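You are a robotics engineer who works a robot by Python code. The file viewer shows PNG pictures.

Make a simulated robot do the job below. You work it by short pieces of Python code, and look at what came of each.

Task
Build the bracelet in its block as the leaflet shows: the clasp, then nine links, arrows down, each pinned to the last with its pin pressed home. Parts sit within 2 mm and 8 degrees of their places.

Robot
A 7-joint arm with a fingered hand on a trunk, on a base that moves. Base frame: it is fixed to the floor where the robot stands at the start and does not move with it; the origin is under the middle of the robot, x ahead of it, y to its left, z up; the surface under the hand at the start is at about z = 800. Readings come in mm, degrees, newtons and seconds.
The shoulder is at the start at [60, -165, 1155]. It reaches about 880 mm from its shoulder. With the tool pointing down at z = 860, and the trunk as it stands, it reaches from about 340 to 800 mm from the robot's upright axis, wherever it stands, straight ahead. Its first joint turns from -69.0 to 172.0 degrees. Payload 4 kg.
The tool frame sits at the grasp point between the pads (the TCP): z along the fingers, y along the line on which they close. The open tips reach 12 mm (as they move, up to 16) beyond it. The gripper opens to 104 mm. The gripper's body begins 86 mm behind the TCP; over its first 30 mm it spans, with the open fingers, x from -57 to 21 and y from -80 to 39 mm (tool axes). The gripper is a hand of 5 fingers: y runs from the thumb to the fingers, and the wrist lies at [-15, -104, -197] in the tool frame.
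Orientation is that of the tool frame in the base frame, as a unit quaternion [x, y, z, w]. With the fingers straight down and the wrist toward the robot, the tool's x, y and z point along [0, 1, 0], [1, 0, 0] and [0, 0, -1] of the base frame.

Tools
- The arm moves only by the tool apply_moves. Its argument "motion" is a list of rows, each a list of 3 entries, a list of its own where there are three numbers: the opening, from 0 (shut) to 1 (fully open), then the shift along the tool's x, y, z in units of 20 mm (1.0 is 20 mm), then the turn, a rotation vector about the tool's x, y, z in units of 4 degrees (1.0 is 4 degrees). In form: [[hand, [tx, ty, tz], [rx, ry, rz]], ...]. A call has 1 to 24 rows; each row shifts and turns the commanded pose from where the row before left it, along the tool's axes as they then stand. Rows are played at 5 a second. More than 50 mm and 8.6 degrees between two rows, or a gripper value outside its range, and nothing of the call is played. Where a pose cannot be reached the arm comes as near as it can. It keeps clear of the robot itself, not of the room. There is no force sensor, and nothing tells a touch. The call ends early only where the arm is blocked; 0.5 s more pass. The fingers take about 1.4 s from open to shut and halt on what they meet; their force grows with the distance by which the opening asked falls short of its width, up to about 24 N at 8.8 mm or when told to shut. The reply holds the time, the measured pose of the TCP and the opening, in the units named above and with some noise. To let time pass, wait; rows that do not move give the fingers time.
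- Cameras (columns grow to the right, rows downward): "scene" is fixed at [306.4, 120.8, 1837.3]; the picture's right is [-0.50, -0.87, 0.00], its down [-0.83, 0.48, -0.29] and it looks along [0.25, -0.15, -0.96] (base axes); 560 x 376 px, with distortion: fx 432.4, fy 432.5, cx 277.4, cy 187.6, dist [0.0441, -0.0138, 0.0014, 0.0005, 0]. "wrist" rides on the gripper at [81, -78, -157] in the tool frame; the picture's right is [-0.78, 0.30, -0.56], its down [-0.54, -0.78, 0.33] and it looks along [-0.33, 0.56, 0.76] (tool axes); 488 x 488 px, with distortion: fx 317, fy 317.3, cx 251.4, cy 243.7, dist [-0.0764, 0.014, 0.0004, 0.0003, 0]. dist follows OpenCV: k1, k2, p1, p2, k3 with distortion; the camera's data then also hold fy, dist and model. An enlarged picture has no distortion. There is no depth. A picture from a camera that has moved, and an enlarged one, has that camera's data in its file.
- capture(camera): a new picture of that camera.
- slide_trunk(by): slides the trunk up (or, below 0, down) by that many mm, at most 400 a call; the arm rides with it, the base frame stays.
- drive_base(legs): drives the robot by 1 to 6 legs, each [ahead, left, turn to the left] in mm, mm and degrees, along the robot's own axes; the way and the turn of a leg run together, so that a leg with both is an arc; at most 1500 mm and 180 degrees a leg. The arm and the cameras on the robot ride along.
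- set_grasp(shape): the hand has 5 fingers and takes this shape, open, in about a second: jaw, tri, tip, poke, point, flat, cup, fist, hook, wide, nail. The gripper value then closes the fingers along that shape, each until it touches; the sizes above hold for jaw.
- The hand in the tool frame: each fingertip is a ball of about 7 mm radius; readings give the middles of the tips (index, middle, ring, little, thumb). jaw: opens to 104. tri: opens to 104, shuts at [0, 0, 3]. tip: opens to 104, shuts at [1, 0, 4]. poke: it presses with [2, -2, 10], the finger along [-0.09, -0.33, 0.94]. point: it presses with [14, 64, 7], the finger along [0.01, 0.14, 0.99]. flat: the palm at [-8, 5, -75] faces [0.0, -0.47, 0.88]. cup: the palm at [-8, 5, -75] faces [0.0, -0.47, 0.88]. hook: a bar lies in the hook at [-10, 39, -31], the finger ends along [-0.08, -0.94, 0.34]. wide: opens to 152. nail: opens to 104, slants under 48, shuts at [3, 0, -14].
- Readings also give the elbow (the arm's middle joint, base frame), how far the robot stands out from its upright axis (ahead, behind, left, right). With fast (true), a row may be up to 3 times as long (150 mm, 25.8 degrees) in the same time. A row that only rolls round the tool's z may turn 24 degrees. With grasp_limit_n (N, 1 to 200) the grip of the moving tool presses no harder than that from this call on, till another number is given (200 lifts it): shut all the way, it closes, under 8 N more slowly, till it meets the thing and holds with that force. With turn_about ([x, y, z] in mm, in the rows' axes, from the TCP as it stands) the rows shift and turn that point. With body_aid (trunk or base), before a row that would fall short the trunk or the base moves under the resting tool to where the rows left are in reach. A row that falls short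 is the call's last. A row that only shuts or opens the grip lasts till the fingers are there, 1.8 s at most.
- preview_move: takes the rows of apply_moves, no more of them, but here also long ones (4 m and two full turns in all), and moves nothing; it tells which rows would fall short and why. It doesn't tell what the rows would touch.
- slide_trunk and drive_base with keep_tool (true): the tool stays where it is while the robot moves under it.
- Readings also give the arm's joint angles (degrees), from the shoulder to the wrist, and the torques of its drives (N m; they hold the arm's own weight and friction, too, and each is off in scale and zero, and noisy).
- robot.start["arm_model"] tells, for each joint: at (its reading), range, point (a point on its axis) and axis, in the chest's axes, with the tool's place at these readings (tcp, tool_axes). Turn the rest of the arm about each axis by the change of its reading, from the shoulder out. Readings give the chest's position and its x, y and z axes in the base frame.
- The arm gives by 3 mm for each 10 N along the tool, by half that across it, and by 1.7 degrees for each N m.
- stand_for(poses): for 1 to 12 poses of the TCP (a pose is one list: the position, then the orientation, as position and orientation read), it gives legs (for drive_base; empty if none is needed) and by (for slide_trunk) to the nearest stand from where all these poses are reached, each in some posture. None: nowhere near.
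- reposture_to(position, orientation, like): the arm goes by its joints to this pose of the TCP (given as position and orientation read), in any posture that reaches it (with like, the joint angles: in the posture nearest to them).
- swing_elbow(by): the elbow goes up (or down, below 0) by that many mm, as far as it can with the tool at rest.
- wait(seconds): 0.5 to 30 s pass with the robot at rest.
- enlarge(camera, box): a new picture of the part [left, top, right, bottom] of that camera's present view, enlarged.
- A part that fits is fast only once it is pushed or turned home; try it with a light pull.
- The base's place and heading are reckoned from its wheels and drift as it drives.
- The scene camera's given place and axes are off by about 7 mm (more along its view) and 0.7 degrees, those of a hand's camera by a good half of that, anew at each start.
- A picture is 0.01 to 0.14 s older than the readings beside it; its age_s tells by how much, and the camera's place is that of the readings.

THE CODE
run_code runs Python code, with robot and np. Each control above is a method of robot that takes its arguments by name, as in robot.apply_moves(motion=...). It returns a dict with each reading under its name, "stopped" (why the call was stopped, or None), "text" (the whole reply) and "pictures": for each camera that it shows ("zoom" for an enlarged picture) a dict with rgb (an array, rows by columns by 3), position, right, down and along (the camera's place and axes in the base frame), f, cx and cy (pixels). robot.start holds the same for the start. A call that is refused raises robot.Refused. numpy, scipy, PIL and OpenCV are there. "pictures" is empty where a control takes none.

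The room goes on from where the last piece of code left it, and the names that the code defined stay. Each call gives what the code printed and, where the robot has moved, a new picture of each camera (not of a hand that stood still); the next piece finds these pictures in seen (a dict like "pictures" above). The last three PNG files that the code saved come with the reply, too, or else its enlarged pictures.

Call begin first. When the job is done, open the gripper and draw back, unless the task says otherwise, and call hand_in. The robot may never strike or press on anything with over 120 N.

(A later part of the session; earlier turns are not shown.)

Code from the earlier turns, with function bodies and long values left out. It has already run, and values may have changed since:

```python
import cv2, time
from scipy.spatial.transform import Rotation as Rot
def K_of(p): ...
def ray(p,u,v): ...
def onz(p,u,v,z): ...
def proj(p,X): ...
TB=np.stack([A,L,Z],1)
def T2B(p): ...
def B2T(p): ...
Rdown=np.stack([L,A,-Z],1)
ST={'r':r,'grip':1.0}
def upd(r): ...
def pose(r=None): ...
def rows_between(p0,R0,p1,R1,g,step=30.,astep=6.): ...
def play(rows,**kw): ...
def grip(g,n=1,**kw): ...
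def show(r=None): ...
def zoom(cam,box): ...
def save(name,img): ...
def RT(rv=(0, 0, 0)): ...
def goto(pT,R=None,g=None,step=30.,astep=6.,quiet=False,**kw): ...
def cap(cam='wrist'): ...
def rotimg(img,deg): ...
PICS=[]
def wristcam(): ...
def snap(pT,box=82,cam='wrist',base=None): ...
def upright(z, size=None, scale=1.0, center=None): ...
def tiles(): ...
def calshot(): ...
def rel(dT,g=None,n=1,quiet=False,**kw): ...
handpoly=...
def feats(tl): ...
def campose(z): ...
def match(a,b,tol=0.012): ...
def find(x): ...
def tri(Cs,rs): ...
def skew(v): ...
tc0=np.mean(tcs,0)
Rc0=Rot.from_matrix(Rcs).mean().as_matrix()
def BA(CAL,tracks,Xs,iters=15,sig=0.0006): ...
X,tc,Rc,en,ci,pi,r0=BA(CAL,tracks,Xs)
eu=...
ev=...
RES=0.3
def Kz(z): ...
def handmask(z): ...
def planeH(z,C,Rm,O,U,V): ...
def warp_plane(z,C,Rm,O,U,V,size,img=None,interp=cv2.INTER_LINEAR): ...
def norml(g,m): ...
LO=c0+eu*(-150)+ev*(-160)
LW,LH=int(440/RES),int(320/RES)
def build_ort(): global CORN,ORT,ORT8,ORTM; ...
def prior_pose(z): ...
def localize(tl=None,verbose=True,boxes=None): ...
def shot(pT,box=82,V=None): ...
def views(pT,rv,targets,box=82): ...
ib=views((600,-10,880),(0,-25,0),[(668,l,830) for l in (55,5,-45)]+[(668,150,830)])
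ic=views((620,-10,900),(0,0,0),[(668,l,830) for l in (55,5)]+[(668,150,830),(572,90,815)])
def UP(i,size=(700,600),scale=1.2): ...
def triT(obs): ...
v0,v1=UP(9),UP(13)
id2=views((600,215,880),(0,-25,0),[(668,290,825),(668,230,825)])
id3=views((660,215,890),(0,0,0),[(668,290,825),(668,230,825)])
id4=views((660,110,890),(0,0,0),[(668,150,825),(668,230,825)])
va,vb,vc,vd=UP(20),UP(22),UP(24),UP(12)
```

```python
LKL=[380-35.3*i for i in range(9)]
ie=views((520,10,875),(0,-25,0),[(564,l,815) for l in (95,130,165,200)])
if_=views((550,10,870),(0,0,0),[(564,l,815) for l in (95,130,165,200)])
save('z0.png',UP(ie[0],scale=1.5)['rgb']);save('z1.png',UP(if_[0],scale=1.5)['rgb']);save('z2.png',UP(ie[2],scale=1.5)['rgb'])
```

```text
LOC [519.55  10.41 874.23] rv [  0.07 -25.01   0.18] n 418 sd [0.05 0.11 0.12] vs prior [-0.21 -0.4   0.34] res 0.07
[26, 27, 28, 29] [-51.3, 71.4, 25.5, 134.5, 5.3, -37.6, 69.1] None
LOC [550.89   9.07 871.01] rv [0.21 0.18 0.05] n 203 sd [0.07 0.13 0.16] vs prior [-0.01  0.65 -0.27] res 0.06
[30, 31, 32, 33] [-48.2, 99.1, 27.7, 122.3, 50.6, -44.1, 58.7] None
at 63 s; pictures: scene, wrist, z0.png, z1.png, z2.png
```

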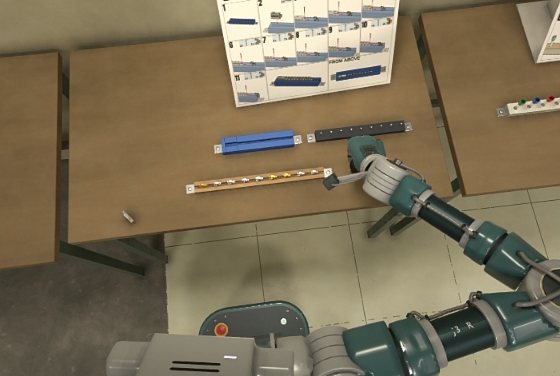

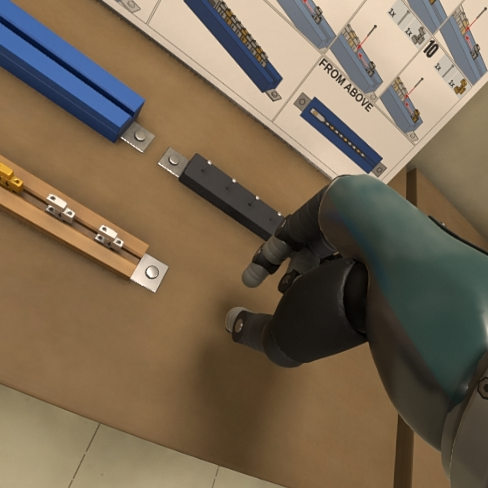

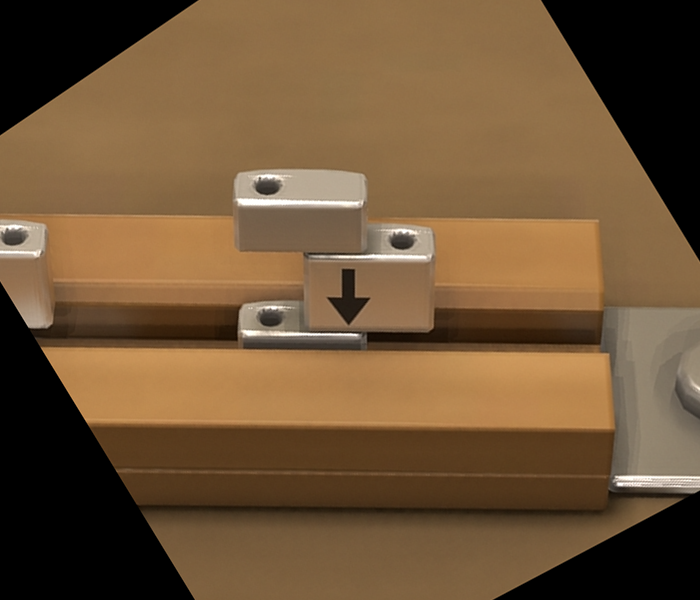

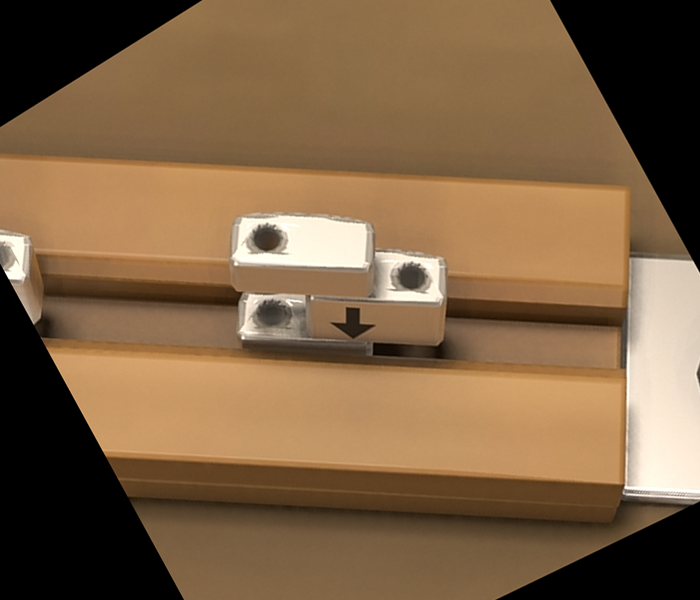

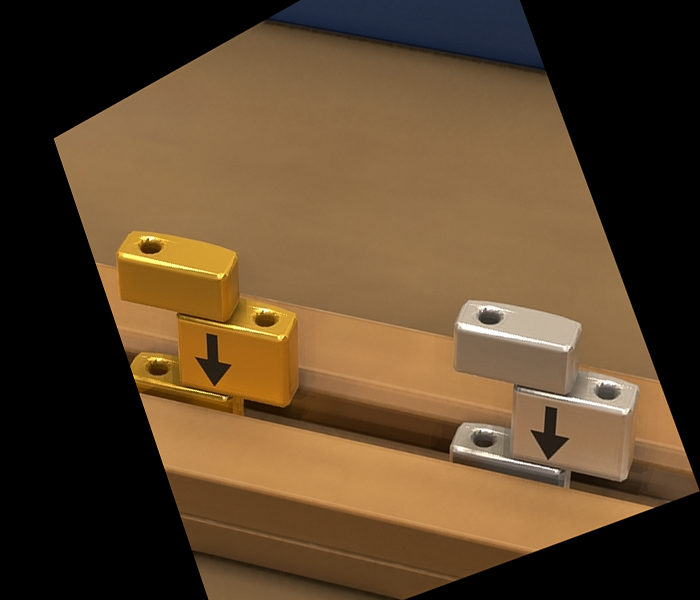

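```python
va,vb=UP(26,scale=1.5),UP(30,scale=1.5)
for n,a,b in [('top hole',(266.5,185.5),(266,238.5)),('tongue hole',(403,240),(411,275)),('low hole',(270,316.5),(271,313)),('arrow tip',(349,324),(353,341)),('arrow tail',(348.5,269),(352,308)),
  ('cheek bot L',(236,251),(231,290)),('cheek bot R',(366,254),(372,296)),('cheek top L',(234,202),(231,262)),('cheek top R',(367,204),(373,267)),('cheek far L',(238,172),(238,214)),('cheek far R',(365,174),(372,221)),
  ('tongue bot R',(434,331),(443,345)),('tongue bot L',(306,331),(311,340)),('tongue top R',(435,257),(445,303)),('low top L',(238,336),(239,338)),
  ('tray far R',(599,220),(629,186)),('tray near R',(613,429),(626,484)),('tray slot near',(609,353),(626,370)),('tray slot far low',(601,310),(626,307)),('tray floor far',(601,345),(621,326)),('tray bottom',(607,510),(615,522))]:
    print(n,*triT([(va,*a),(vb,*b)]))
```

```text
top hole [561.11  99.32 827.96] [0.03, 0.03]
tongue hole [561.43  87.26 821.44] [0.11, 0.11]
low hole [561.18  99.35 811.97] [0.03, 0.03]
arrow tip [558.17  91.99 814.01] [0.04, 0.04]
arrow tail [558.54  92.08 820.45] [0.07, 0.07]
cheek bot L [558.81 102.16 822.21] [0.11, 0.11]
cheek bot R [559.22  90.48 821.68] [0.03, 0.03]
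cheek top L [558.85 102.05 827.94] [0.01, 0.01]
cheek top R [559.31  90.44 827.51] [0.05, 0.05]
cheek far L [563.34 101.89 827.59] [0.05, 0.05]
cheek far R [563.44  90.72 827.45] [0.09, 0.09]
tongue bot R [558.83  84.23 812.64] [0.05, 0.05]
tongue bot L [558.59  95.8  812.65] [0.1, 0.1]
tongue top R [558.97  84.34 821.64] [0.06, 0.06]
low top L [558.76 102.08 811.74] [0.08, 0.08]
tray far R [575.4   68.37 811.87] [0.11, 0.11]
tray near R [547.39  68.25 811.86] [0.11, 0.11]
tray slot near [558.26  68.18 810.69] [0.09, 0.09]
tray slot far low [564.33  68.44 810.4 ] [0.07, 0.07]
tray floor far [564.43  68.29 805.76] [0.09, 0.09]
tray bottom [547.54  68.14 801.13] [0.04, 0.04]
at 63 s; pictures: none, as the robot has not moved
```

```python
from scipy.optimize import least_squares
AM=robot.start['arm_model']; q0=np.array(AM['at']); rng=np.array(AM['range']); Pj=np.array(AM['point']); Aj=np.array(AM['axis']); Aj/=np.linalg.norm(Aj,axis=1)[:,None]
def fk(q):
    p=np.array(AM['tcp'],float); R=np.array(AM['tool_axes']).T; el=Pj[3].copy()
    for j in range(6,-1,-1):
        Rj=Rot.from_rotvec(Aj[j]*np.radians(q[j]-q0[j])).as_matrix(); p=Pj[j]+Rj@(p-Pj[j]); R=Rj@R
        if j<3: el=Pj[j]+Rj@(el-Pj[j])
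    return p,R,el
r=ST['r']; cp=np.array(r['chest position']); ca=np.array(r['chest axes']).T
p,R,el=fk(np.array(r['joint angles'])); print(cp+ca@p,r['position'],B2T(cp))
def ik(pT,rv,base,qi):
    Rt=TB.T@RT(rv); pt=np.array(pT)-base
    mid=rng.mean(1); half=np.ptp(rng,axis=1)/2
    def f(q):
        p,R,_=fk(q); return np.r_[(p-pt),300*Rot.from_matrix(R@Rt.T).as_rotvec(),3*((q-mid)/half)**3]
    s=least_squares(f,qi,bounds=(rng[:,0],rng[:,1]),max_nfev=60)
    return s.x,np.linalg.norm(s.fun[:6]),np.min(np.minimum(s.x-rng[:,0],rng[:,1]-s.x))
tg=[((660,295,835),(-20,0,0)),((660,170,835),(-20,0,0)),((561,385,825),(-20,0,0)),((661,-146,825),(-20,0,0)),((515,560,815),(0,0,121))]
for base in [(80,318,1155),(80,318,1280),(80,450,1155),(80,450,1280),(120,480,1300)]:
    print(base)
    for pT,rv in tg:
        qi=np.array([-20,110,20,110,60,-40,70 if rv[2]==0 else -60.])
        q,e,m=ik(pT,rv,np.array(base),qi); print('  ',pT,q.round(0),round(e,1),round(m,1))
```

```text
[ 510.62 -203.71  872.19] [510.2, -208.3, 871.4] [  81.02  315.87 1157.2 ]
(80, 318, 1155)
   (660, 295, 835) [-66. 147.  47. 114.  52. -57.  89.] 115.2 0.0
   (660, 170, 835) [-66. 147.  38. 109.  49. -55.  89.] 38.8 0.0
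   (561, 385, 825) [-66. 147.  52. 127.  51. -63.  98.] 163.8 0.0
   (661, -146, 825) [-61. 127.  15.  87.  47. -23.  66.] 0.1 5.3
   (515, 560, 815) [-66. 147.  52. 120. 142. -22. -77.] 231.9 0.0
(80, 318, 1280)
   (660, 295, 835) [-66. 147.  34. 115.  40. -45. 100.] 186.2 0.0
   (660, 170, 835) [-66. 147.  24. 110.  35. -42. 103.] 122.0 0.0
   (561, 385, 825) [-66. 147.  38. 126.  40. -51. 106.] 229.7 0.0
   (661, -146, 825) [ 29.  56. -43.  73.  32. -42.  19.] 0.0 70.8
   (515, 560, 815) [-66. 147.  42. 121. -29.  16.  88.] 299.6 0.0
(80, 450, 1155)
   (660, 295, 835) [-66. 147.  37. 109.  48. -54.  89.] 34.9 0.0
   (660, 170, 835) [-66. 138.  31. 103.  44. -47.  82.] 0.1 0.2
   (561, 385, 825) [-66. 147.  43. 126.  46. -66. 100.] 73.0 0.0
   (661, -146, 825) [-66. 127.   6.  64. 142.  -6. -27.] 1.8 0.0
   (515, 560, 815) [-66. 147.  46. 115. 147. -28. -87.] 134.6 0.0
(80, 450, 1280)
   (660, 295, 835) [-66. 147.  24. 110.  35. -41. 104.] 118.9 0.0
   (660, 170, 835) [-66. 147.  12. 103.  26. -33. 111.] 75.5 0.0
   (561, 385, 825) [-66. 147.  28. 124.  33. -51. 110.] 150.3 0.0
   (661, -146, 825) [ 38.  55. -44.  45.  62. -30. -19.] 0.0 43.4
   (515, 560, 815) [ -66.  147.   34.  118.  158.  -19. -105.] 211.2 0.0
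(120, 480, 1300)
   (660, 295, 835) [-66. 147.  18. 113.  28. -42. 111.] 110.8 0.0
   (660, 170, 835) [-66. 147.   6. 106.  16. -34. 122.] 74.1 0.0
   (561, 385, 825) [-66. 147.  22. 127.  28. -51. 116.] 145.8 0.0
   (661, -146, 825) [ 27.  54. -27.  44.  64. -30. -32.] 0.0 42.1
   (515, 560, 815) [ -66.  147.   30.  121.  160.  -17. -110.] 198.9 0.0
at 63 s; pictures: none, as the robot has not moved
```

```python
def rod(a,t):
    K=np.array([[0,-a[2],a[1]],[a[2],0,-a[0]],[-a[1],a[0],0]]); return np.eye(3)+np.sin(t)*K+(1-np.cos(t))*K@K
TCP0=np.array(AM['tcp'],float); TR0=Rot.from_matrix(np.array(AM['tool_axes']).T).as_matrix()
def fkJ(q):
    Rg=np.eye(3); tg_=np.zeros(3); ax=[];pt=[]
    for j in range(7):
        ax.append(Rg@Aj[j]); pt.append(Rg@Pj[j]+tg_)
        Rj=rod(Aj[j],np.radians(q[j]-q0[j])); tg_=tg_+Rg@(Pj[j]-Rj@Pj[j]); Rg=Rg@Rj
    p=Rg@TCP0+tg_; ax=np.array(ax); pt=np.array(pt)
    return p,Rg@TR0,pt,np.r_[np.cross(ax,p-pt).T,ax.T*300]*np.pi/180
def ik2(pT,rv,base,qi,n=60):
    Rt=TB.T@RT(rv); pt=np.array(pT)-base; q=qi.copy(); mid=rng.mean(1); half=np.ptp(rng,axis=1)/2
    for it in range(n):
        p,R,pts,J=fkJ(q); e=np.r_[pt-p,300*Rot.from_matrix(Rt@R.T).as_rotvec()]
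        Ji=J.T@np.linalg.inv(J@J.T+0.01*np.eye(6)); g=-((q-mid)/half)**5*(15 if it<n-8 else 0)
        d=Ji@e+(np.eye(7)-Ji@J)@g; d*=min(1,15/np.abs(d).max()) if np.abs(d).max()>0 else 1
        q=np.clip(q+d,rng[:,0],rng[:,1])
    return q,np.linalg.norm(e),np.min(np.minimum(q-rng[:,0],rng[:,1]-q)),pts[3]+base
rs=np.random.RandomState(0)
for base in [(80,316,1157),(80,316,1280),(80,450,1157),(80,450,1280)]:
    print(base)
    for pT,rv in tg:
        sols=[ik2(pT,rv,np.array(base),rs.uniform(rng[:,0],rng[:,1])*0.8) for k in range(10)]
        sols=sorted([s for s in sols if s[1]<1],key=lambda s:-s[2])
        print('  ',pT,[(s[0].round(0).tolist(),round(s[2]),s[3].round(0).tolist()) for s in sols[:1]])
```

```text
(80, 316, 1157)
   (660, 295, 835) [([92.0, 17.0, -116.0, 95.0, -131.0, 78.0, -96.0], 31, [470.0, 71.0, 1162.0])]
   (660, 170, 835) [([48.0, 35.0, -58.0, 103.0, 18.0, -92.0, 44.0], 23, [361.0, -26.0, 974.0])]
   (561, 385, 825) [([95.0, 2.0, -120.0, 102.0, -125.0, 87.0, -78.0], 25, [480.0, 162.0, 1176.0])]
   (661, -146, 825) [([48.0, 69.0, -60.0, 87.0, 44.0, -51.0, 23.0], 57, [248.0, -157.0, 1075.0])]
   (515, 560, 815) [([66.0, -2.0, -82.0, 69.0, -84.0, 68.0, 122.0], 21, [452.0, 185.0, 1024.0])]
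(80, 316, 1280)
   (660, 295, 835) [([55.0, 18.0, -85.0, 82.0, 16.0, -82.0, 66.0], 33, [412.0, 70.0, 1095.0])]
   (660, 170, 835) [([69.0, 34.0, -106.0, 91.0, 26.0, -69.0, 75.0], 41, [410.0, -21.0, 1173.0])]
   (561, 385, 825) [([77.0, -0.0, -123.0, 88.0, -139.0, 83.0, -77.0], 23, [469.0, 172.0, 1194.0])]
   (661, -146, 825) [([53.0, 62.0, -83.0, 74.0, 35.0, -34.0, 39.0], 64, [283.0, -136.0, 1177.0])]
   (515, 560, 815) [([58.0, -7.0, -88.0, 52.0, 97.0, -60.0, -73.0], 16, [424.0, 214.0, 1103.0])]
(80, 450, 1157)
   (660, 295, 835) [([60.0, 41.0, -73.0, 103.0, 26.0, -87.0, 53.0], 28, [377.0, 82.0, 1027.0])]
   (660, 170, 835) [([59.0, 57.0, -73.0, 103.0, 32.0, -72.0, 46.0], 41, [315.0, 14.0, 1061.0])]
   (561, 385, 825) [([76.0, 32.0, -102.0, 117.0, 33.0, -96.0, 83.0], 19, [429.0, 126.0, 1084.0])]
   (661, -146, 825) [([62.0, 71.0, -76.0, 63.0, 70.0, -35.0, -4.0], 61, [255.0, -26.0, 1102.0])]
   (515, 560, 815) [([67.0, 20.0, -83.0, 88.0, -80.0, 68.0, 119.0], 43, [440.0, 191.0, 1030.0])]
(80, 450, 1280)
   (660, 295, 835) [([49.0, 36.0, -76.0, 91.0, 15.0, -74.0, 58.0], 41, [360.0, 105.0, 1097.0])]
   (660, 170, 835) [([45.0, 50.0, -70.0, 91.0, 19.0, -61.0, 50.0], 53, [309.0, 41.0, 1120.0])]
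   (561, 385, 825) [([7.0, 7.0, -33.0, 104.0, -25.0, -84.0, 26.0], 30, [200.0, 259.0, 947.0])]
   (661, -146, 825) [([59.0, 60.0, -94.0, 45.0, 85.0, -17.0, -10.0], 43, [302.0, 6.0, 1183.0])]
   (515, 560, 815) [([59.0, 16.0, -90.0, 74.0, -80.0, 59.0, 106.0], 39, [424.0, 216.0, 1108.0])]
at 63 s; pictures: none, as the robot has not moved
```

```python
goto((520,30,930))
r=upd(robot.slide_trunk(by=120)); show()
r=upd(robot.drive_base(legs=[[0,125,0]])); show(); print(r['text'])
base=B2T(r['chest position'])
pT=(520,150,1030)
q,e,m,el=ik2(pT,(0,0,0),base,np.array([45,55,-70,100,20,-60,50.])); print(q,e,m,el)
```

```text
t 63.9 T [519.34  31.09 927.8 ] rv [-0.19  0.13  0.09] w 14.9 tips [-0.7, 15.5, 4.0] [0.4, -14.7, 3.1] stop None
t 65.8 T [ 518.56   30.11 1046.8 ] rv [-0.13  0.22  0.09] w 14.9 tips [-0.7, 15.5, 4.0] [0.4, -14.7, 3.1] stop None
t 67.8 T [ 517.38  153.67 1047.8 ] rv [-0.16 -0.03 -0.16] w 14.9 tips [-0.7, 15.5, 4.0] [0.4, -14.7, 3.1] stop None
t: 67.8
position: [536.3, -60.7, 1047.8]
orientation: [0.835, 0.551, -0.001, 0.001]
grip_width: 14.9
shape: tip
fingertips: [[-0.7, 15.5, 4.0], [-8.0, -4.7, -47.1], [-24.5, -7.0, -54.5], [-37.8, -7.9, -62.4], [0.4, -14.7, 3.1]]
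joint angles: [-36.7, 91.8, 29.9, 131.9, 57.5, -59.2, 52.9]
joint torques: [9.47, 9.41, 4.32, 0.43, -0.41, 0.38, -0.03]
elbow: [130.0, -121.2, 1282.1]
trunk travel left (down, up): [-770.0, 140.0]
robot x, y, heading: [246.2, 381.3, -22.7]
stands out: [480.0, 240.0, 240.0, 578.0]
chest position: [245.2, 373.3, 1274.8]
chest axes: [[0.9227, -0.3855, -0.0012], [0.3855, 0.9227, 0.0037], [-0.0003, -0.0039, 1.0]]
[ 45.83  88.61 -55.42 130.13  54.84 -57.22  51.64] 2.783509020805384e-13 13.870157753461513 [ 165.02  -60.98 1267.51]
at 68 s; pictures: scene, wrist
```

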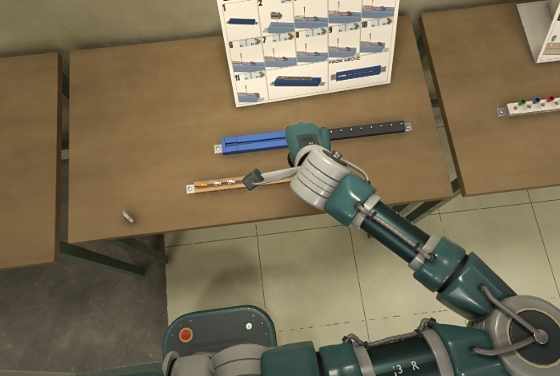

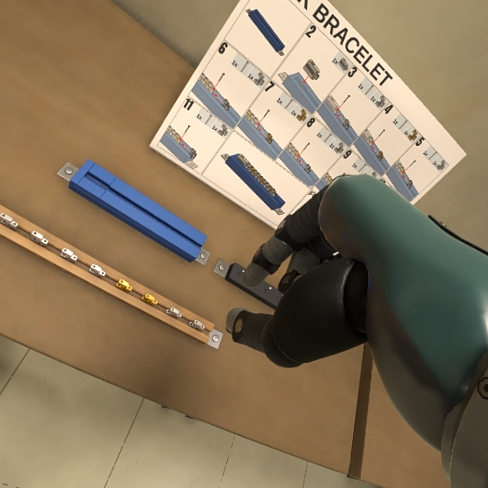

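```python
r=upd(robot.reposture_to(position=[float(x) for x in T2B((520,160,1040))],orientation=[float(x) for x in Rot.from_matrix(Rdown).as_quat()],like=[46,85,-56,130,54,-58,52]))
print(r['text']); show()
goto((580,170,930)); print(ST['r']['joint angles'],B2T(ST['r']['elbow']))
```

```text
t: 71.0
position: [540.3, -55.4, 1039.4]
orientation: [0.834, 0.552, -0.001, -0.004]
grip_width: 14.9
shape: tip
fingertips: [[-0.7, 15.5, 4.0], [-8.0, -4.7, -47.1], [-24.5, -7.0, -54.5], [-37.8, -7.9, -62.4], [0.4, -14.7, 3.1]]
joint angles: [-33.2, 93.2, 29.0, 132.0, 60.4, -60.2, 53.0]
joint torques: [8.44, 10.8, 4.04, 0.25, -0.52, 0.4, 0.06]
elbow: [137.8, -121.4, 1265.3]
trunk travel left (down, up): [-770.0, 140.0]
robot x, y, heading: [246.2, 381.5, -22.7]
stands out: [482.0, 240.0, 240.0, 578.0]
chest position: [245.1, 374.2, 1251.5]
chest axes: [[0.9227, -0.3855, -0.0012], [0.3855, 0.9227, 0.0036], [-0.0003, -0.0038, 1.0]]
t 71.0 T [ 519.    160.12 1039.4 ] rv [ 0.16  0.45 -0.  ] w 14.9 tips [-0.7, 15.5, 4.0] [0.4, -14.7, 3.1] stop None
t 72.5 T [583.02 170.78 930.6 ] rv [-0.06 -0.1  -0.  ] w 14.9 tips [-0.7, 15.5, 4.0] [0.4, -14.7, 3.1] stop None
[-58.6, 118.8, 24.7, 117.0, 35.1, -35.7, 87.9] [ 299.79  -13.21 1332.3 ]
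at 73 s; pictures: scene, wrist
```

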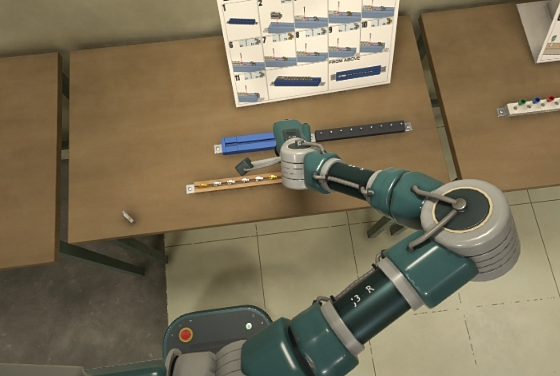

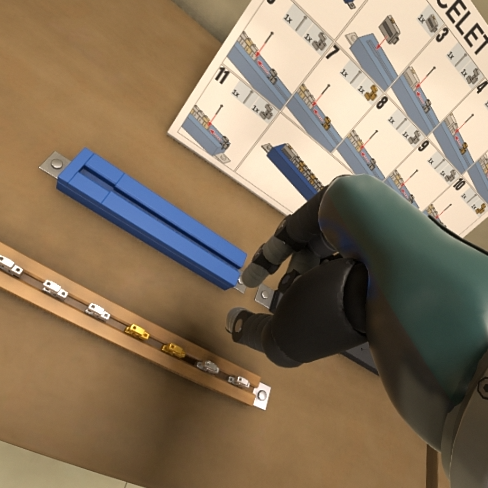

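```python
r=upd(robot.swing_elbow(by=-220)); print(r['text']); show()
```

```text
t: 73.5
position: [601.4, -71.6, 930.8]
orientation: [0.834, 0.552, 0.0, 0.002]
grip_width: 14.9
shape: tip
fingertips: [[-0.7, 15.5, 4.0], [-8.0, -4.7, -47.1], [-24.5, -7.0, -54.5], [-37.8, -7.9, -62.4], [0.4, -14.7, 3.1]]
joint angles: [-66.4, 113.7, 35.3, 116.7, 37.3, -39.4, 80.2]
joint torques: [14.14, 4.07, 3.94, 0.07, -0.46, 0.19, 0.01]
elbow: [249.6, -130.9, 1308.0]
out of reach, approached as far as the arm can: row 1
trunk travel left (down, up): [-756.0, 154.0]
robot x, y, heading: [246.2, 381.5, -22.7]
stands out: [544.0, 240.0, 240.0, 555.0]
chest position: [245.4, 373.6, 1264.0]
chest axes: [[0.9227, -0.3855, -0.002], [0.3855, 0.9227, 0.0034], [0.0005, -0.0039, 1.0]]
t 73.5 T [581.57 169.08 930.8 ] rv [-0.13 -0.19 -0.  ] w 14.9 tips [-0.7, 15.5, 4.0] [0.4, -14.7, 3.1] stop None
at 73 s; pictures: scene, wrist
```

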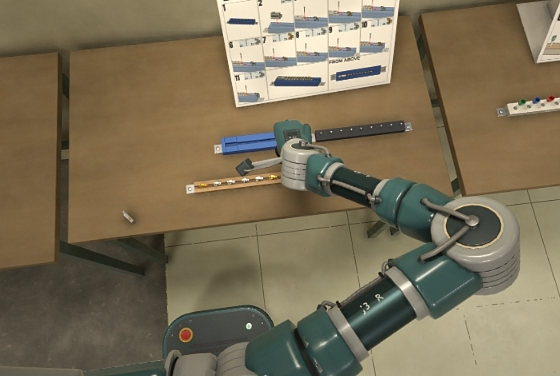

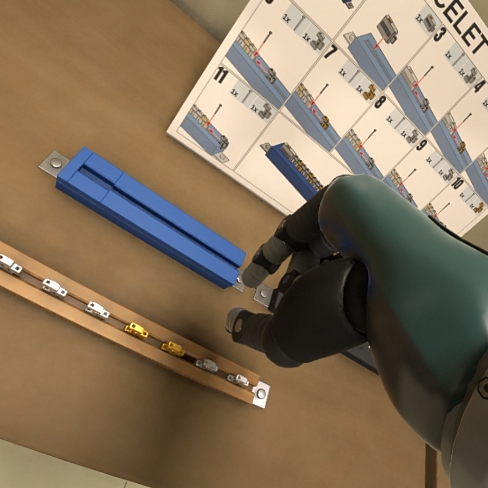

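```python
goto((530,160,1030))
base=B2T(ST['r']['chest position'])
pT=(560,400,1000)
q,e,m,el=ik2(pT,(0,0,0),base,np.array([45,35,-70,100,10,-70,50.])); print(q,e,m,el)
try:
    r=upd(robot.reposture_to(position=[float(x) for x in T2B(pT)],orientation=[float(x) for x in Rot.from_matrix(Rdown).as_quat()],like=[float(x) for x in q]))
    print(r['text']); show()
except robot.Refused as ex: print('refused',ex)
```

```text
t 74.8 T [ 528.99  160.88 1030.4 ] rv [-0.03 -0.25 -0.  ] w 14.9 tips [-0.7, 15.5, 4.0] [0.4, -14.7, 3.1] stop None
[ 71.75  41.3  -84.53 124.78  38.35 -87.17  82.78] 2.974208149600384e-13 19.218275455479514 [ 394.88   70.21 1190.87]
t: 78.8
position: [672.2, 148.4, 998.8]
orientation: [0.835, 0.551, 0.001, -0.001]
grip_width: 14.9
shape: tip
fingertips: [[-0.7, 15.5, 4.0], [-8.0, -4.7, -47.1], [-24.5, -7.0, -54.5], [-37.8, -7.9, -62.4], [0.4, -14.7, 3.1]]
joint angles: [69.0, 41.2, -81.3, 125.2, 37.3, -89.1, 81.4]
joint torques: [17.99, 0.56, 4.46, 2.03, -0.52, 0.06, -0.05]
elbow: [387.9, -84.9, 1177.2]
trunk travel left (down, up): [-767.0, 143.0]
robot x, y, heading: [246.2, 381.5, -22.7]
stands out: [524.0, 240.0, 240.0, 444.0]
chest position: [247.0, 374.2, 1271.7]
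chest axes: [[0.9227, -0.3855, -0.0024], [0.3855, 0.9227, 0.0023], [0.0013, -0.003, 1.0]]
t 78.8 T [560.78 399.25 998.8 ] rv [ 0.16  0.03 -0.16] w 14.9 tips [-0.7, 15.5, 4.0] [0.4, -14.7, 3.1] stop None
at 79 s; pictures: scene, wrist
```

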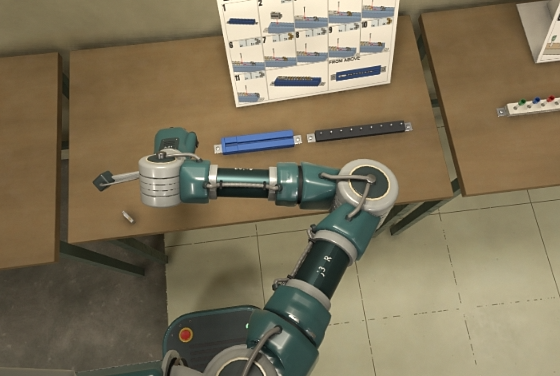

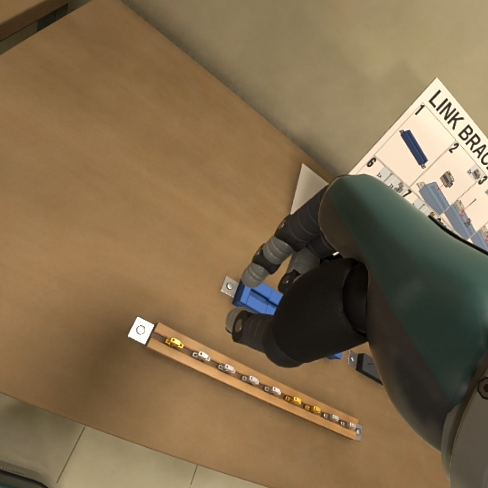

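```python
FIX={'R':np.eye(3),'t':np.zeros(3)}
PRI={'p':0.6,'r':0.0013}
RdT=TB.T@Rdown
def RM(rv=(0,0,0)): return Rot.from_rotvec(np.radians(rv)).as_matrix()@RdT
def rvof(R): return np.degrees(Rot.from_matrix(R@RdT.T).as_rotvec())
def rd(r=None):
    p,R=pose(r); return FIX['R']@TB.T@p+FIX['t'], FIX['R']@TB.T@R
def raw_prior(z):
    C0,R0=z['raw'] if 'raw' in z else campose(z)
    Rt2=R0@Rc0.T; pt2=C0-Rt2@tc0
    p,R=pose(); p=TB.T@p; R=TB.T@R
    return (p+pt2)/2, Rot.from_matrix([R,Rt2]).mean().as_matrix()
def prior_pose(z):
    p,R=raw_prior(z); return FIX['R']@p+FIX['t'], FIX['R']@R
def setpose(z,p,R):
    if 'raw' not in z: z['raw']=campose(z)
    z['C']=p+R@tc; z['Rc']=R@Rc; z['V']=dict(p=p.copy(),R=R.copy())
    z['position']=TB@z['C']; z['right'],z['down'],z['along']=(TB@z['Rc']).T
    return z
def leaf_obs(tl,p,R,lev):
    C=p+R@tc; Rm=R@Rc; P3=[];ob=[]
    for z in tl:
        g=warp_plane(z,C,Rm,LO,eu*RES,ev*RES,(LW,LH),cv2.cvtColor(z['rgb'],cv2.COLOR_RGB2GRAY),cv2.INTER_CUBIC)
        m=warp_plane(z,C,Rm,LO,eu*RES,ev*RES,(LW,LH),handmask(z))>250
        g8=np.clip(norml(g,m)*128+140,0,255).astype(np.uint8)
        me=cv2.erode(m.astype(np.uint8),np.ones((31,31)))
        cs=CORN[me[CORN[:,1].astype(int),CORN[:,0].astype(int)]>0]
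        if len(cs)<3: continue
        q,st,er=cv2.calcOpticalFlowPyrLK(ORT8,g8,cs[:,None,:],None,winSize=(25,25),maxLevel=lev)
        ok=(st[:,0]>0)&(er[:,0]<14); q=q[ok,0]; cs=cs[ok]
        Q=LO+np.outer(q[:,0]*RES,eu)+np.outer(q[:,1]*RES,ev); x=(Q-C)@Rm
        ob.append(x[:,:2]/x[:,2:]); P3.append(LO+np.outer(cs[:,0]*RES,eu)+np.outer(cs[:,1]*RES,ev))
    if not ob: return np.zeros((0,2)),np.zeros((0,3))
    return np.concatenate(ob),np.concatenate(P3)
def localize(verbose=True,levels=(2,0),ntiles=2):
    b=cap(); p0,R0=prior_pose(b); setpose(b,p0,R0); rawp=raw_prior(b)
    P3=LO+np.outer(CORN[:,0]*RES,eu)+np.outer(CORN[:,1]*RES,ev)
    x=(P3-b['C'])@b['Rc']; ok=(x[:,2]>50)&(np.abs(x[:,:2]).max(1)<x[:,2])
    uv=proj(b,P3[ok]@TB.T) if ok.any() else np.zeros((0,2))
    if len(uv):
        ins=np.array([cv2.pointPolygonTest(handpoly.astype(np.float32),(float(u),float(v)),True)<-4 for u,v in uv])
        uv=uv[ins&(uv>5).all(1)&(uv<483).all(1)]
    tl=[]; S=200
    cands=[(l,t) for l in range(0,489-S,24) for t in range(0,489-S,24)]
    for k in range(ntiles):
        if len(uv)<12: break
        cn=[((uv>[l+4,t+4]).all(1)&(uv<[l+S-4,t+S-4]).all(1)) for l,t in cands]
        j=int(np.argmax([c.sum() for c in cn])); l,t=cands[j]
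        tl.append(zoom('wrist',[l,t,l+S,t+S])); uv=uv[~cn[j]]
    p,R=p0.copy(),R0.copy(); nin=0; cov=np.eye(6)*PRI['p']**2; rms=0
    for lev in levels:
        ob,P3=leaf_obs(tl,p,R,lev)
        if len(ob)<6: break
        for it in range(10):
            def rf(v):
                R_=Rot.from_rotvec(v[3:]).as_matrix()@R; x=(P3-(p+v[:3]+R_@tc))@(R_@Rc); return x[:,:2]/x[:,2:]-ob
            e=rf(np.zeros(6)); J=np.stack([(rf(np.eye(6)[k]*1e-5)-e)/1e-5 for k in range(6)],2)
            en_=np.linalg.norm(e,axis=1); s=max(0.0003,0.008*0.5**it); w=1/0.0003/(1+(en_/s)**2)
            Jw=(J*w[:,None,None]).reshape(-1,6); Wp=np.diag([1/PRI['p']]*3+[1/PRI['r']]*3)
            rp=np.r_[p-p0,Rot.from_matrix(R@R0.T).as_rotvec()]
            Hh=Jw.T@Jw+Wp@Wp; d=-np.linalg.solve(Hh,Jw.T@(e*w[:,None]).ravel()+Wp@Wp@rp)
            p=p+d[:3]; R=Rot.from_rotvec(d[3:]).as_matrix()@R
        nin=int((en_<0.0006).sum()); cov=np.linalg.inv(Hh); rms=np.median(en_)
    setpose(b,p,R)
    V=dict(p=p,R=R,C=p+R@tc,Rc=R@Rc,n=nin,tiles=tl,base=b,sd=np.sqrt(np.diag(cov))[:3],rv=rvof(R),raw=rawp,t=ST['r']['t'])
    if verbose: print('LOC',p,'rv',V['rv'],'n',nin,'sd',V['sd'],'vs prior',p-p0,'res %.2f'%(rms*1000))
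    ST['V']=V; return V
def cur():
    V=ST.get('V')
    if V is not None and V.get('t')==ST['r']['t']: return V['p'],V['R']
    return rd()
def show(r=None):
    r=r or ST['r']; p,R=rd(r)
    print('t',r['t'],'T',p,'rv',rvof(R),'w',r['grip_width'],'tips',r['fingertips'][0],r['fingertips'][4],'stop',r['stopped'], 'SHORT' if 'out of reach' in r['text'] else '')
def goto(pT,rv=(0,0,0),g=None,step=30.,astep=6.,quiet=False,**kw):
    p0,R0=cur(); g=ST['grip'] if g is None else g
    r=play(rows_between(p0,R0,np.array(pT,float),RM(rv),g,step,astep),**kw)
    if not quiet or 'out of reach' in r['text']: show()
    return r
def rel(dT,g=None,n=1,quiet=False,**kw):
    p0,R0=cur(); g=ST['grip'] if g is None else g
    d=R0.T@np.array(dT,float)/20/n
    r=play([[float(g),[float(x) for x in d],[0,0,0]]]*n,**kw)
    if not quiet: show()
    return r
def shot(pT,box=82,V=None):
    V=V or ST['V']; z=snap(pT,box,base=V['base']); return setpose(z,V['p'],V['R'])
REG=[]
def refit():
    Rs=Rot.from_matrix([V['R']@V['raw'][1].T for V in REG]).mean().as_matrix()
    FIX['R']=Rs; FIX['t']=np.mean([V['p']-Rs@V['raw'][0] for V in REG],0)
    print('FIX',np.degrees(Rot.from_matrix(Rs).as_rotvec()),FIX['t'],np.std([V['p']-Rs@V['raw'][0] for V in REG],0))
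PRI.update(p=10,r=0.02)
goto((600,200,930)); print(ST['r']['joint angles'])
V=localize(levels=(4,3,1,0)); REG.append(V); refit()
```

```text
t 81.0 T [599.06 201.06 929.6 ] rv [-0.13  0.22 -0.  ] w 14.9 tips [-0.7, 15.5, 4.0] [0.4, -14.7, 3.1] stop None 
[61.0, 68.0, -81.4, 114.4, 39.7, -55.9, 61.0]
LOC [599.24 200.67 931.03] rv [-0.17  0.17  0.03] n 274 sd [0.03 0.04 0.08] vs prior [ 0.42 -0.48  0.95] res 0.05
FIX [-0.01 -0.05  0.01] [ 1.29 -0.82  0.46] [0. 0. 0.]
at 81 s; pictures: scene, wrist, 310_zoom.png, 311_zoom.png
```

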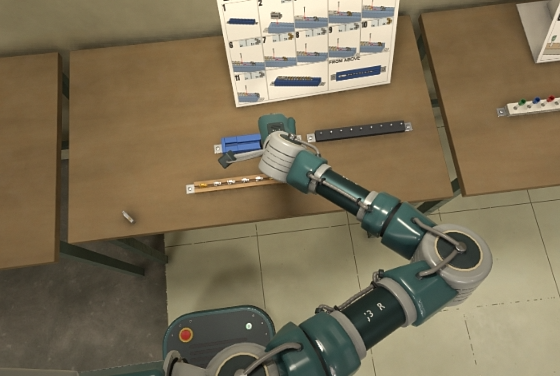

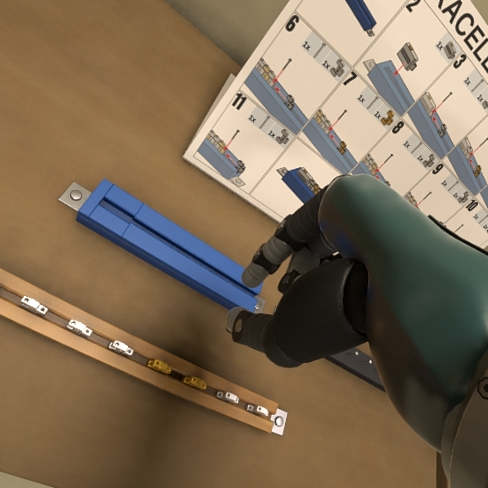

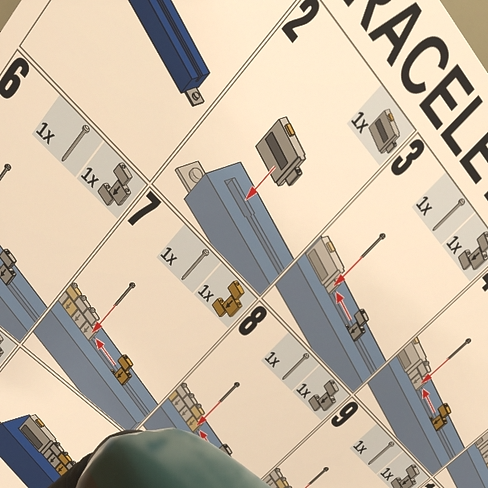

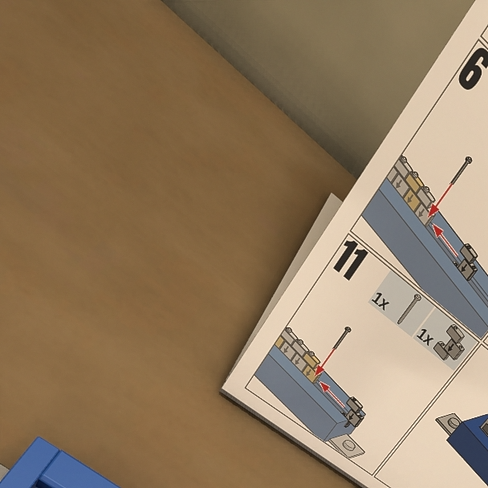

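```python
TIPBOX=[196,258,278,340]
def toolcam(z):
    # copy of the picture with camera expressed in the tool frame
    t=dict(z); t['position']=tc.copy(); t['right'],t['down'],t['along']=Rc.T; return t
def circ(img,t,c,rad,col):
    uv=proj(t,c)[0]; rr=rad*t['f']/((np.array(c)-t['position'])@t['along'])
    cv2.circle(img,(int(uv[0]*16),int(uv[1]*16)),int(rr*16),col,1,cv2.LINE_AA,4)
ims=[];TIPS=[]
for g in [0.13,0.09,0.05,0.0,0.05,0.12]:
    r=grip(g); upd(robot.wait(seconds=0.5)); r=ST['r']; z=zoom('wrist',TIPBOX); t=toolcam(z); im=z['rgb'].copy()
    TIPS.append((g,z,r['fingertips'][0],r['fingertips'][4],r['grip_width']))
    circ(im,t,r['fingertips'][0],7,(255,0,0)); circ(im,t,r['fingertips'][4],7,(0,255,0))
    cv2.putText(im,f"{g} {r['grip_width']}",(5,20),0,0.6,(255,255,255)); ims.append(im); print(g,r['grip_width'],r['fingertips'][0],r['fingertips'][4])
save('z0.png',np.vstack([np.hstack(ims[:3]),np.hstack(ims[3:])]))
```

```text
0.13 13.7 [0.4, 14.1, 4.4] [0.3, -13.5, 3.3]
0.09 8.3 [0.7, 11.8, 3.4] [0.1, -13.5, 3.1]
0.05 3.5 [1.2, 10.1, 4.4] [0.0, -9.9, 1.9]
0.0 0.2 [2.6, 1.6, 4.5] [-2.8, -4.9, 2.1]
0.05 5.5 [1.1, 8.9, 4.3] [-0.3, -11.4, 2.7]
0.12 12.6 [1.5, 12.6, 3.8] [-0.4, -14.0, 3.0]
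at 89 s; pictures: scene, wrist, z0.png
```

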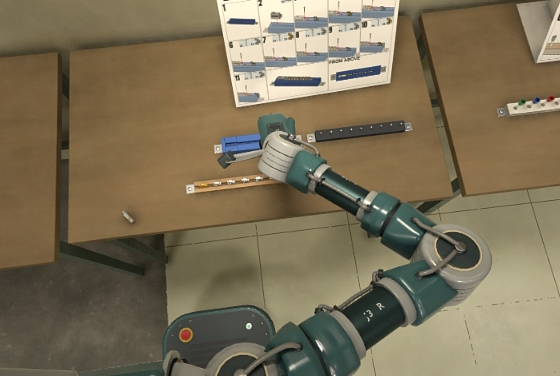

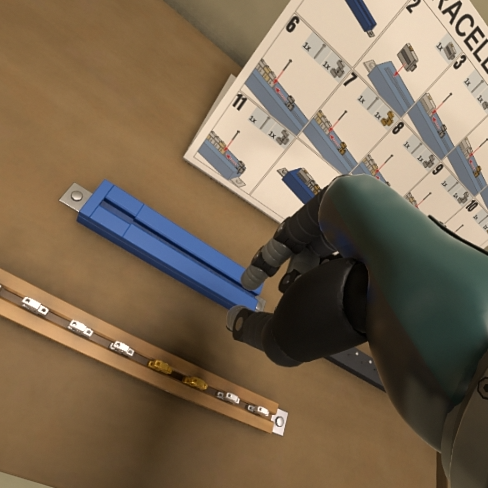

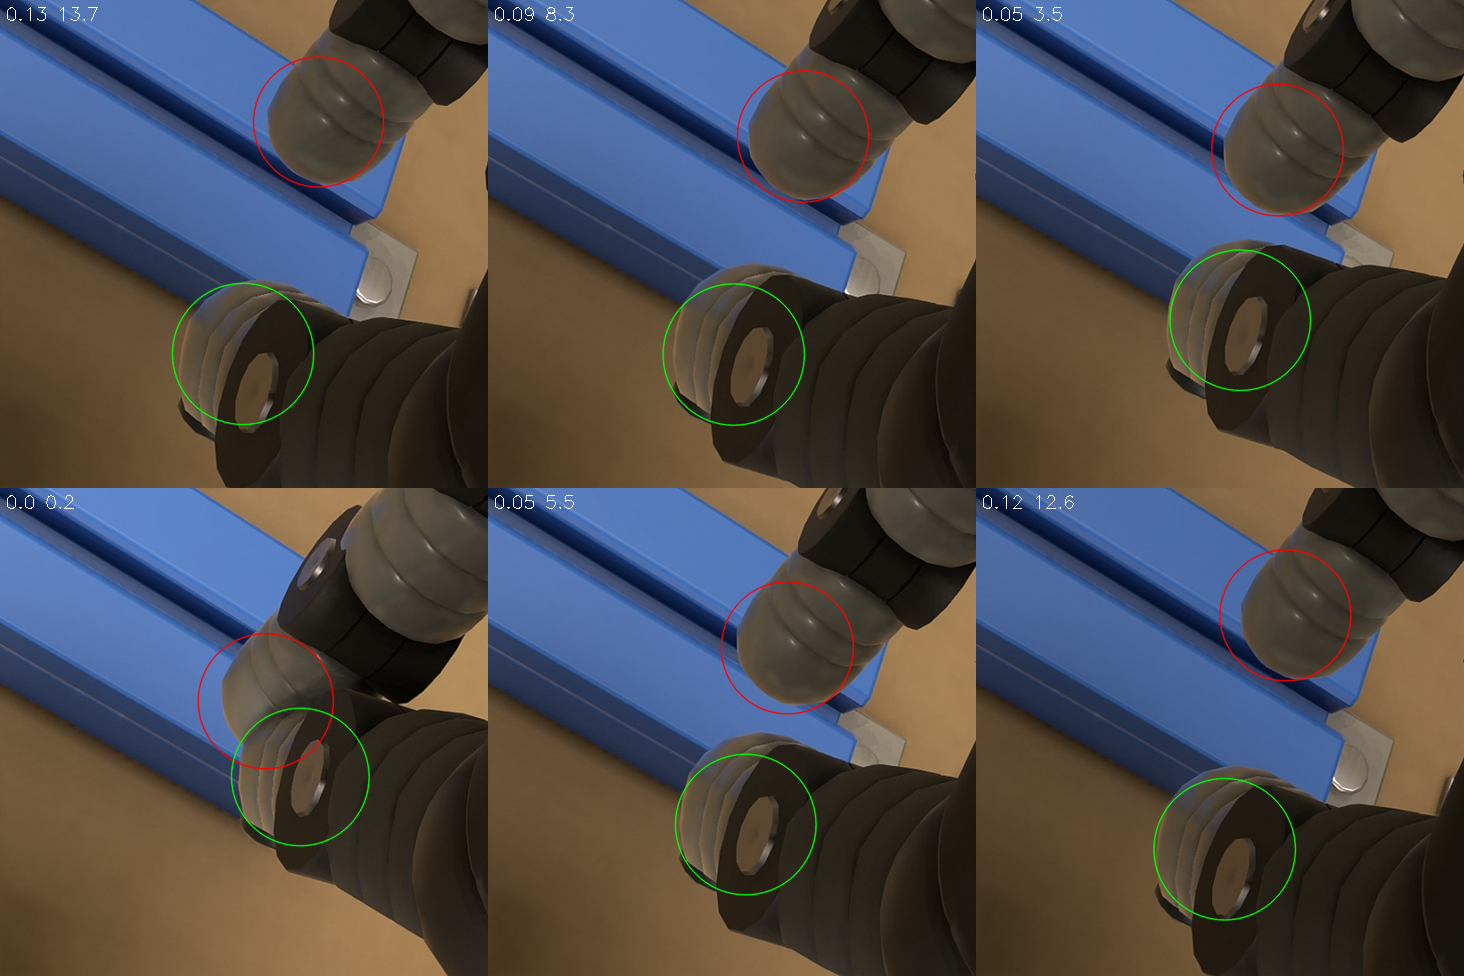

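```python
def tipimg(label=''):
    r=ST['r']; z=zoom('wrist',TIPBOX); t=toolcam(z); im=z['rgb'].copy()
    circ(im,t,r['fingertips'][0],7,(255,0,0)); circ(im,t,r['fingertips'][4],7,(0,255,0))
    cv2.putText(im,f"{label} w{r['grip_width']}",(5,20),0,0.6,(255,255,255)); print(label,r['t'],r['grip_width'],r['fingertips'][0],r['fingertips'][4]); return im,z
ims=[]
for lim in [3,6,10]:
    grip(0.1); r=grip(0.0,grasp_limit_n=lim); upd(robot.wait(seconds=1.0)); im,z=tipimg(f'lim{lim}'); ims.append(im)
grip(0.15)
save('z0.png',np.hstack(ims))
```

```text
lim3 91.3 0.0 [1.8, 4.2, 3.7] [-0.1, -7.8, 2.4]
lim6 94.5 0.0 [2.3, 3.0, 4.8] [-0.3, -6.1, 3.9]
lim10 102.3 0.2 [5.8, 4.4, 4.0] [-0.2, -4.6, 2.7]
at 104 s; pictures: scene, wrist, z0.png
```

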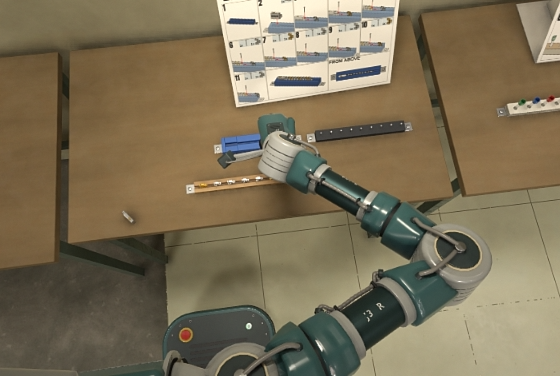

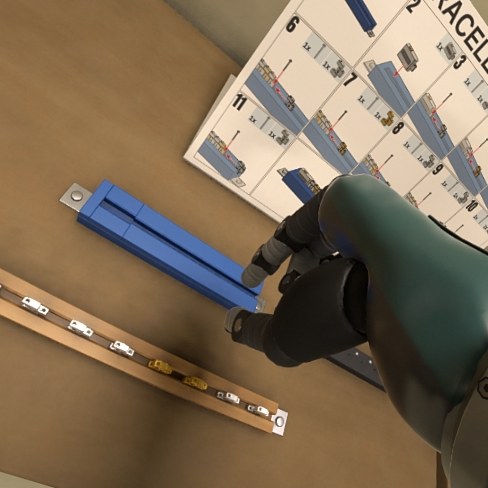

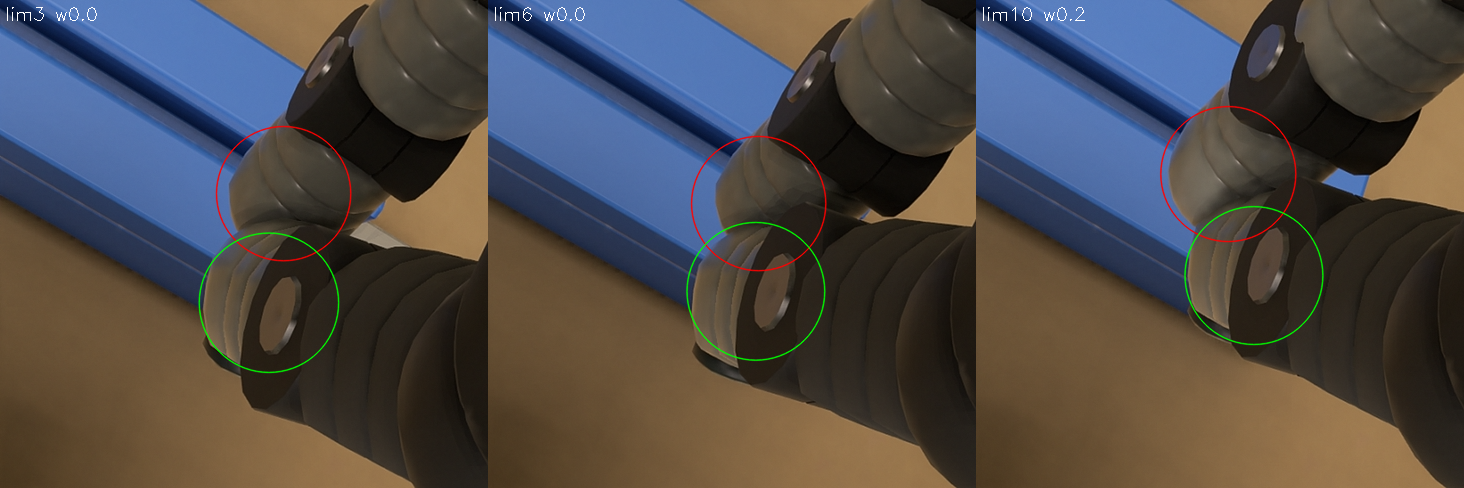

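```python
PRI.update(p=1.5,r=0.003)
for pT,rv in [((660,295,890),(-20,0,0)),((561,300,890),(-20,0,0)),((561,385,890),(-20,0,0))]:
    goto(pT,rv,grasp_limit_n=6); V=localize(); print(ST['r']['joint angles'])
    if V['n']>100: REG.append(V)
    if pT[0]==660: save('z1.png',V['base']['rgb'])
refit(); PRI.update(p=0.6,r=0.0013)
save('z2.png',V['base']['rgb'])
goto((480,480,900),(0,0,0)); V=localize(); print(ST['r']['joint angles'])
z=shot((513,566,812)); print(z['id']); save('z0.png',UP(z)['rgb'])
```

```text
t 105.3 T [663.24 295.32 894.68] rv [-20.01  -0.21   0.06] w 13.0 tips [1.1, 14.5, 4.2] [-0.6, -14.8, 3.5] stop None 
LOC [662.99 297.28 892.6 ] rv [-19.94  -0.23   0.09] n 63 sd [0.11 0.09 0.13] vs prior [-0.04  1.7  -1.42] res 0.05
[64.9, 38.8, -89.0, 98.6, 25.6, -79.2, 63.9]
t 106.6 T [558.35 299.55 889.99] rv [-20.11  -0.15   0.22] w 13.0 tips [1.1, 14.5, 4.2] [-0.6, -14.8, 3.5] stop None 
LOC [558.12 299.14 888.83] rv [-20.24  -0.1    0.18] n 180 sd [0.07 0.07 0.1 ] vs prior [-0.42  0.03 -1.15] res 0.06
[59.6, 44.9, -91.5, 118.0, 19.2, -89.9, 72.9]
t 107.7 T [561.42 384.41 890.47] rv [-20.02   0.2   -0.2 ] w 13.0 tips [1.1, 14.5, 4.2] [-0.6, -14.8, 3.5] stop None 
LOC [561.99 384.76 889.04] rv [-20.17   0.2   -0.32] n 68 sd [0.2  0.15 0.22] vs prior [ 0.37  0.67 -1.13] res 0.06
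[60.5, 30.5, -91.7, 112.1, 20.8, -98.0, 76.4]
FIX [-0.04 -0.03 -0.01] [ 0.65 -1.04  0.22] [0.22 0.02 0.56]
t 109.2 T [480.6  476.43 900.53] rv [ 0.31 -0.12  0.15] w 13.0 tips [1.1, 14.5, 4.2] [-0.6, -14.8, 3.5] stop None 
LOC [480.4  477.49 901.38] rv [ 0.24 -0.14  0.07] n 59 sd [0.3  0.21 0.31] vs prior [-0.06  0.54  0.51] res 0.05
[52.4, 27.3, -88.7, 124.3, 16.0, -97.1, 91.1]
34
at 109 s; pictures: scene, wrist, z1.png, z2.png, z0.png
```

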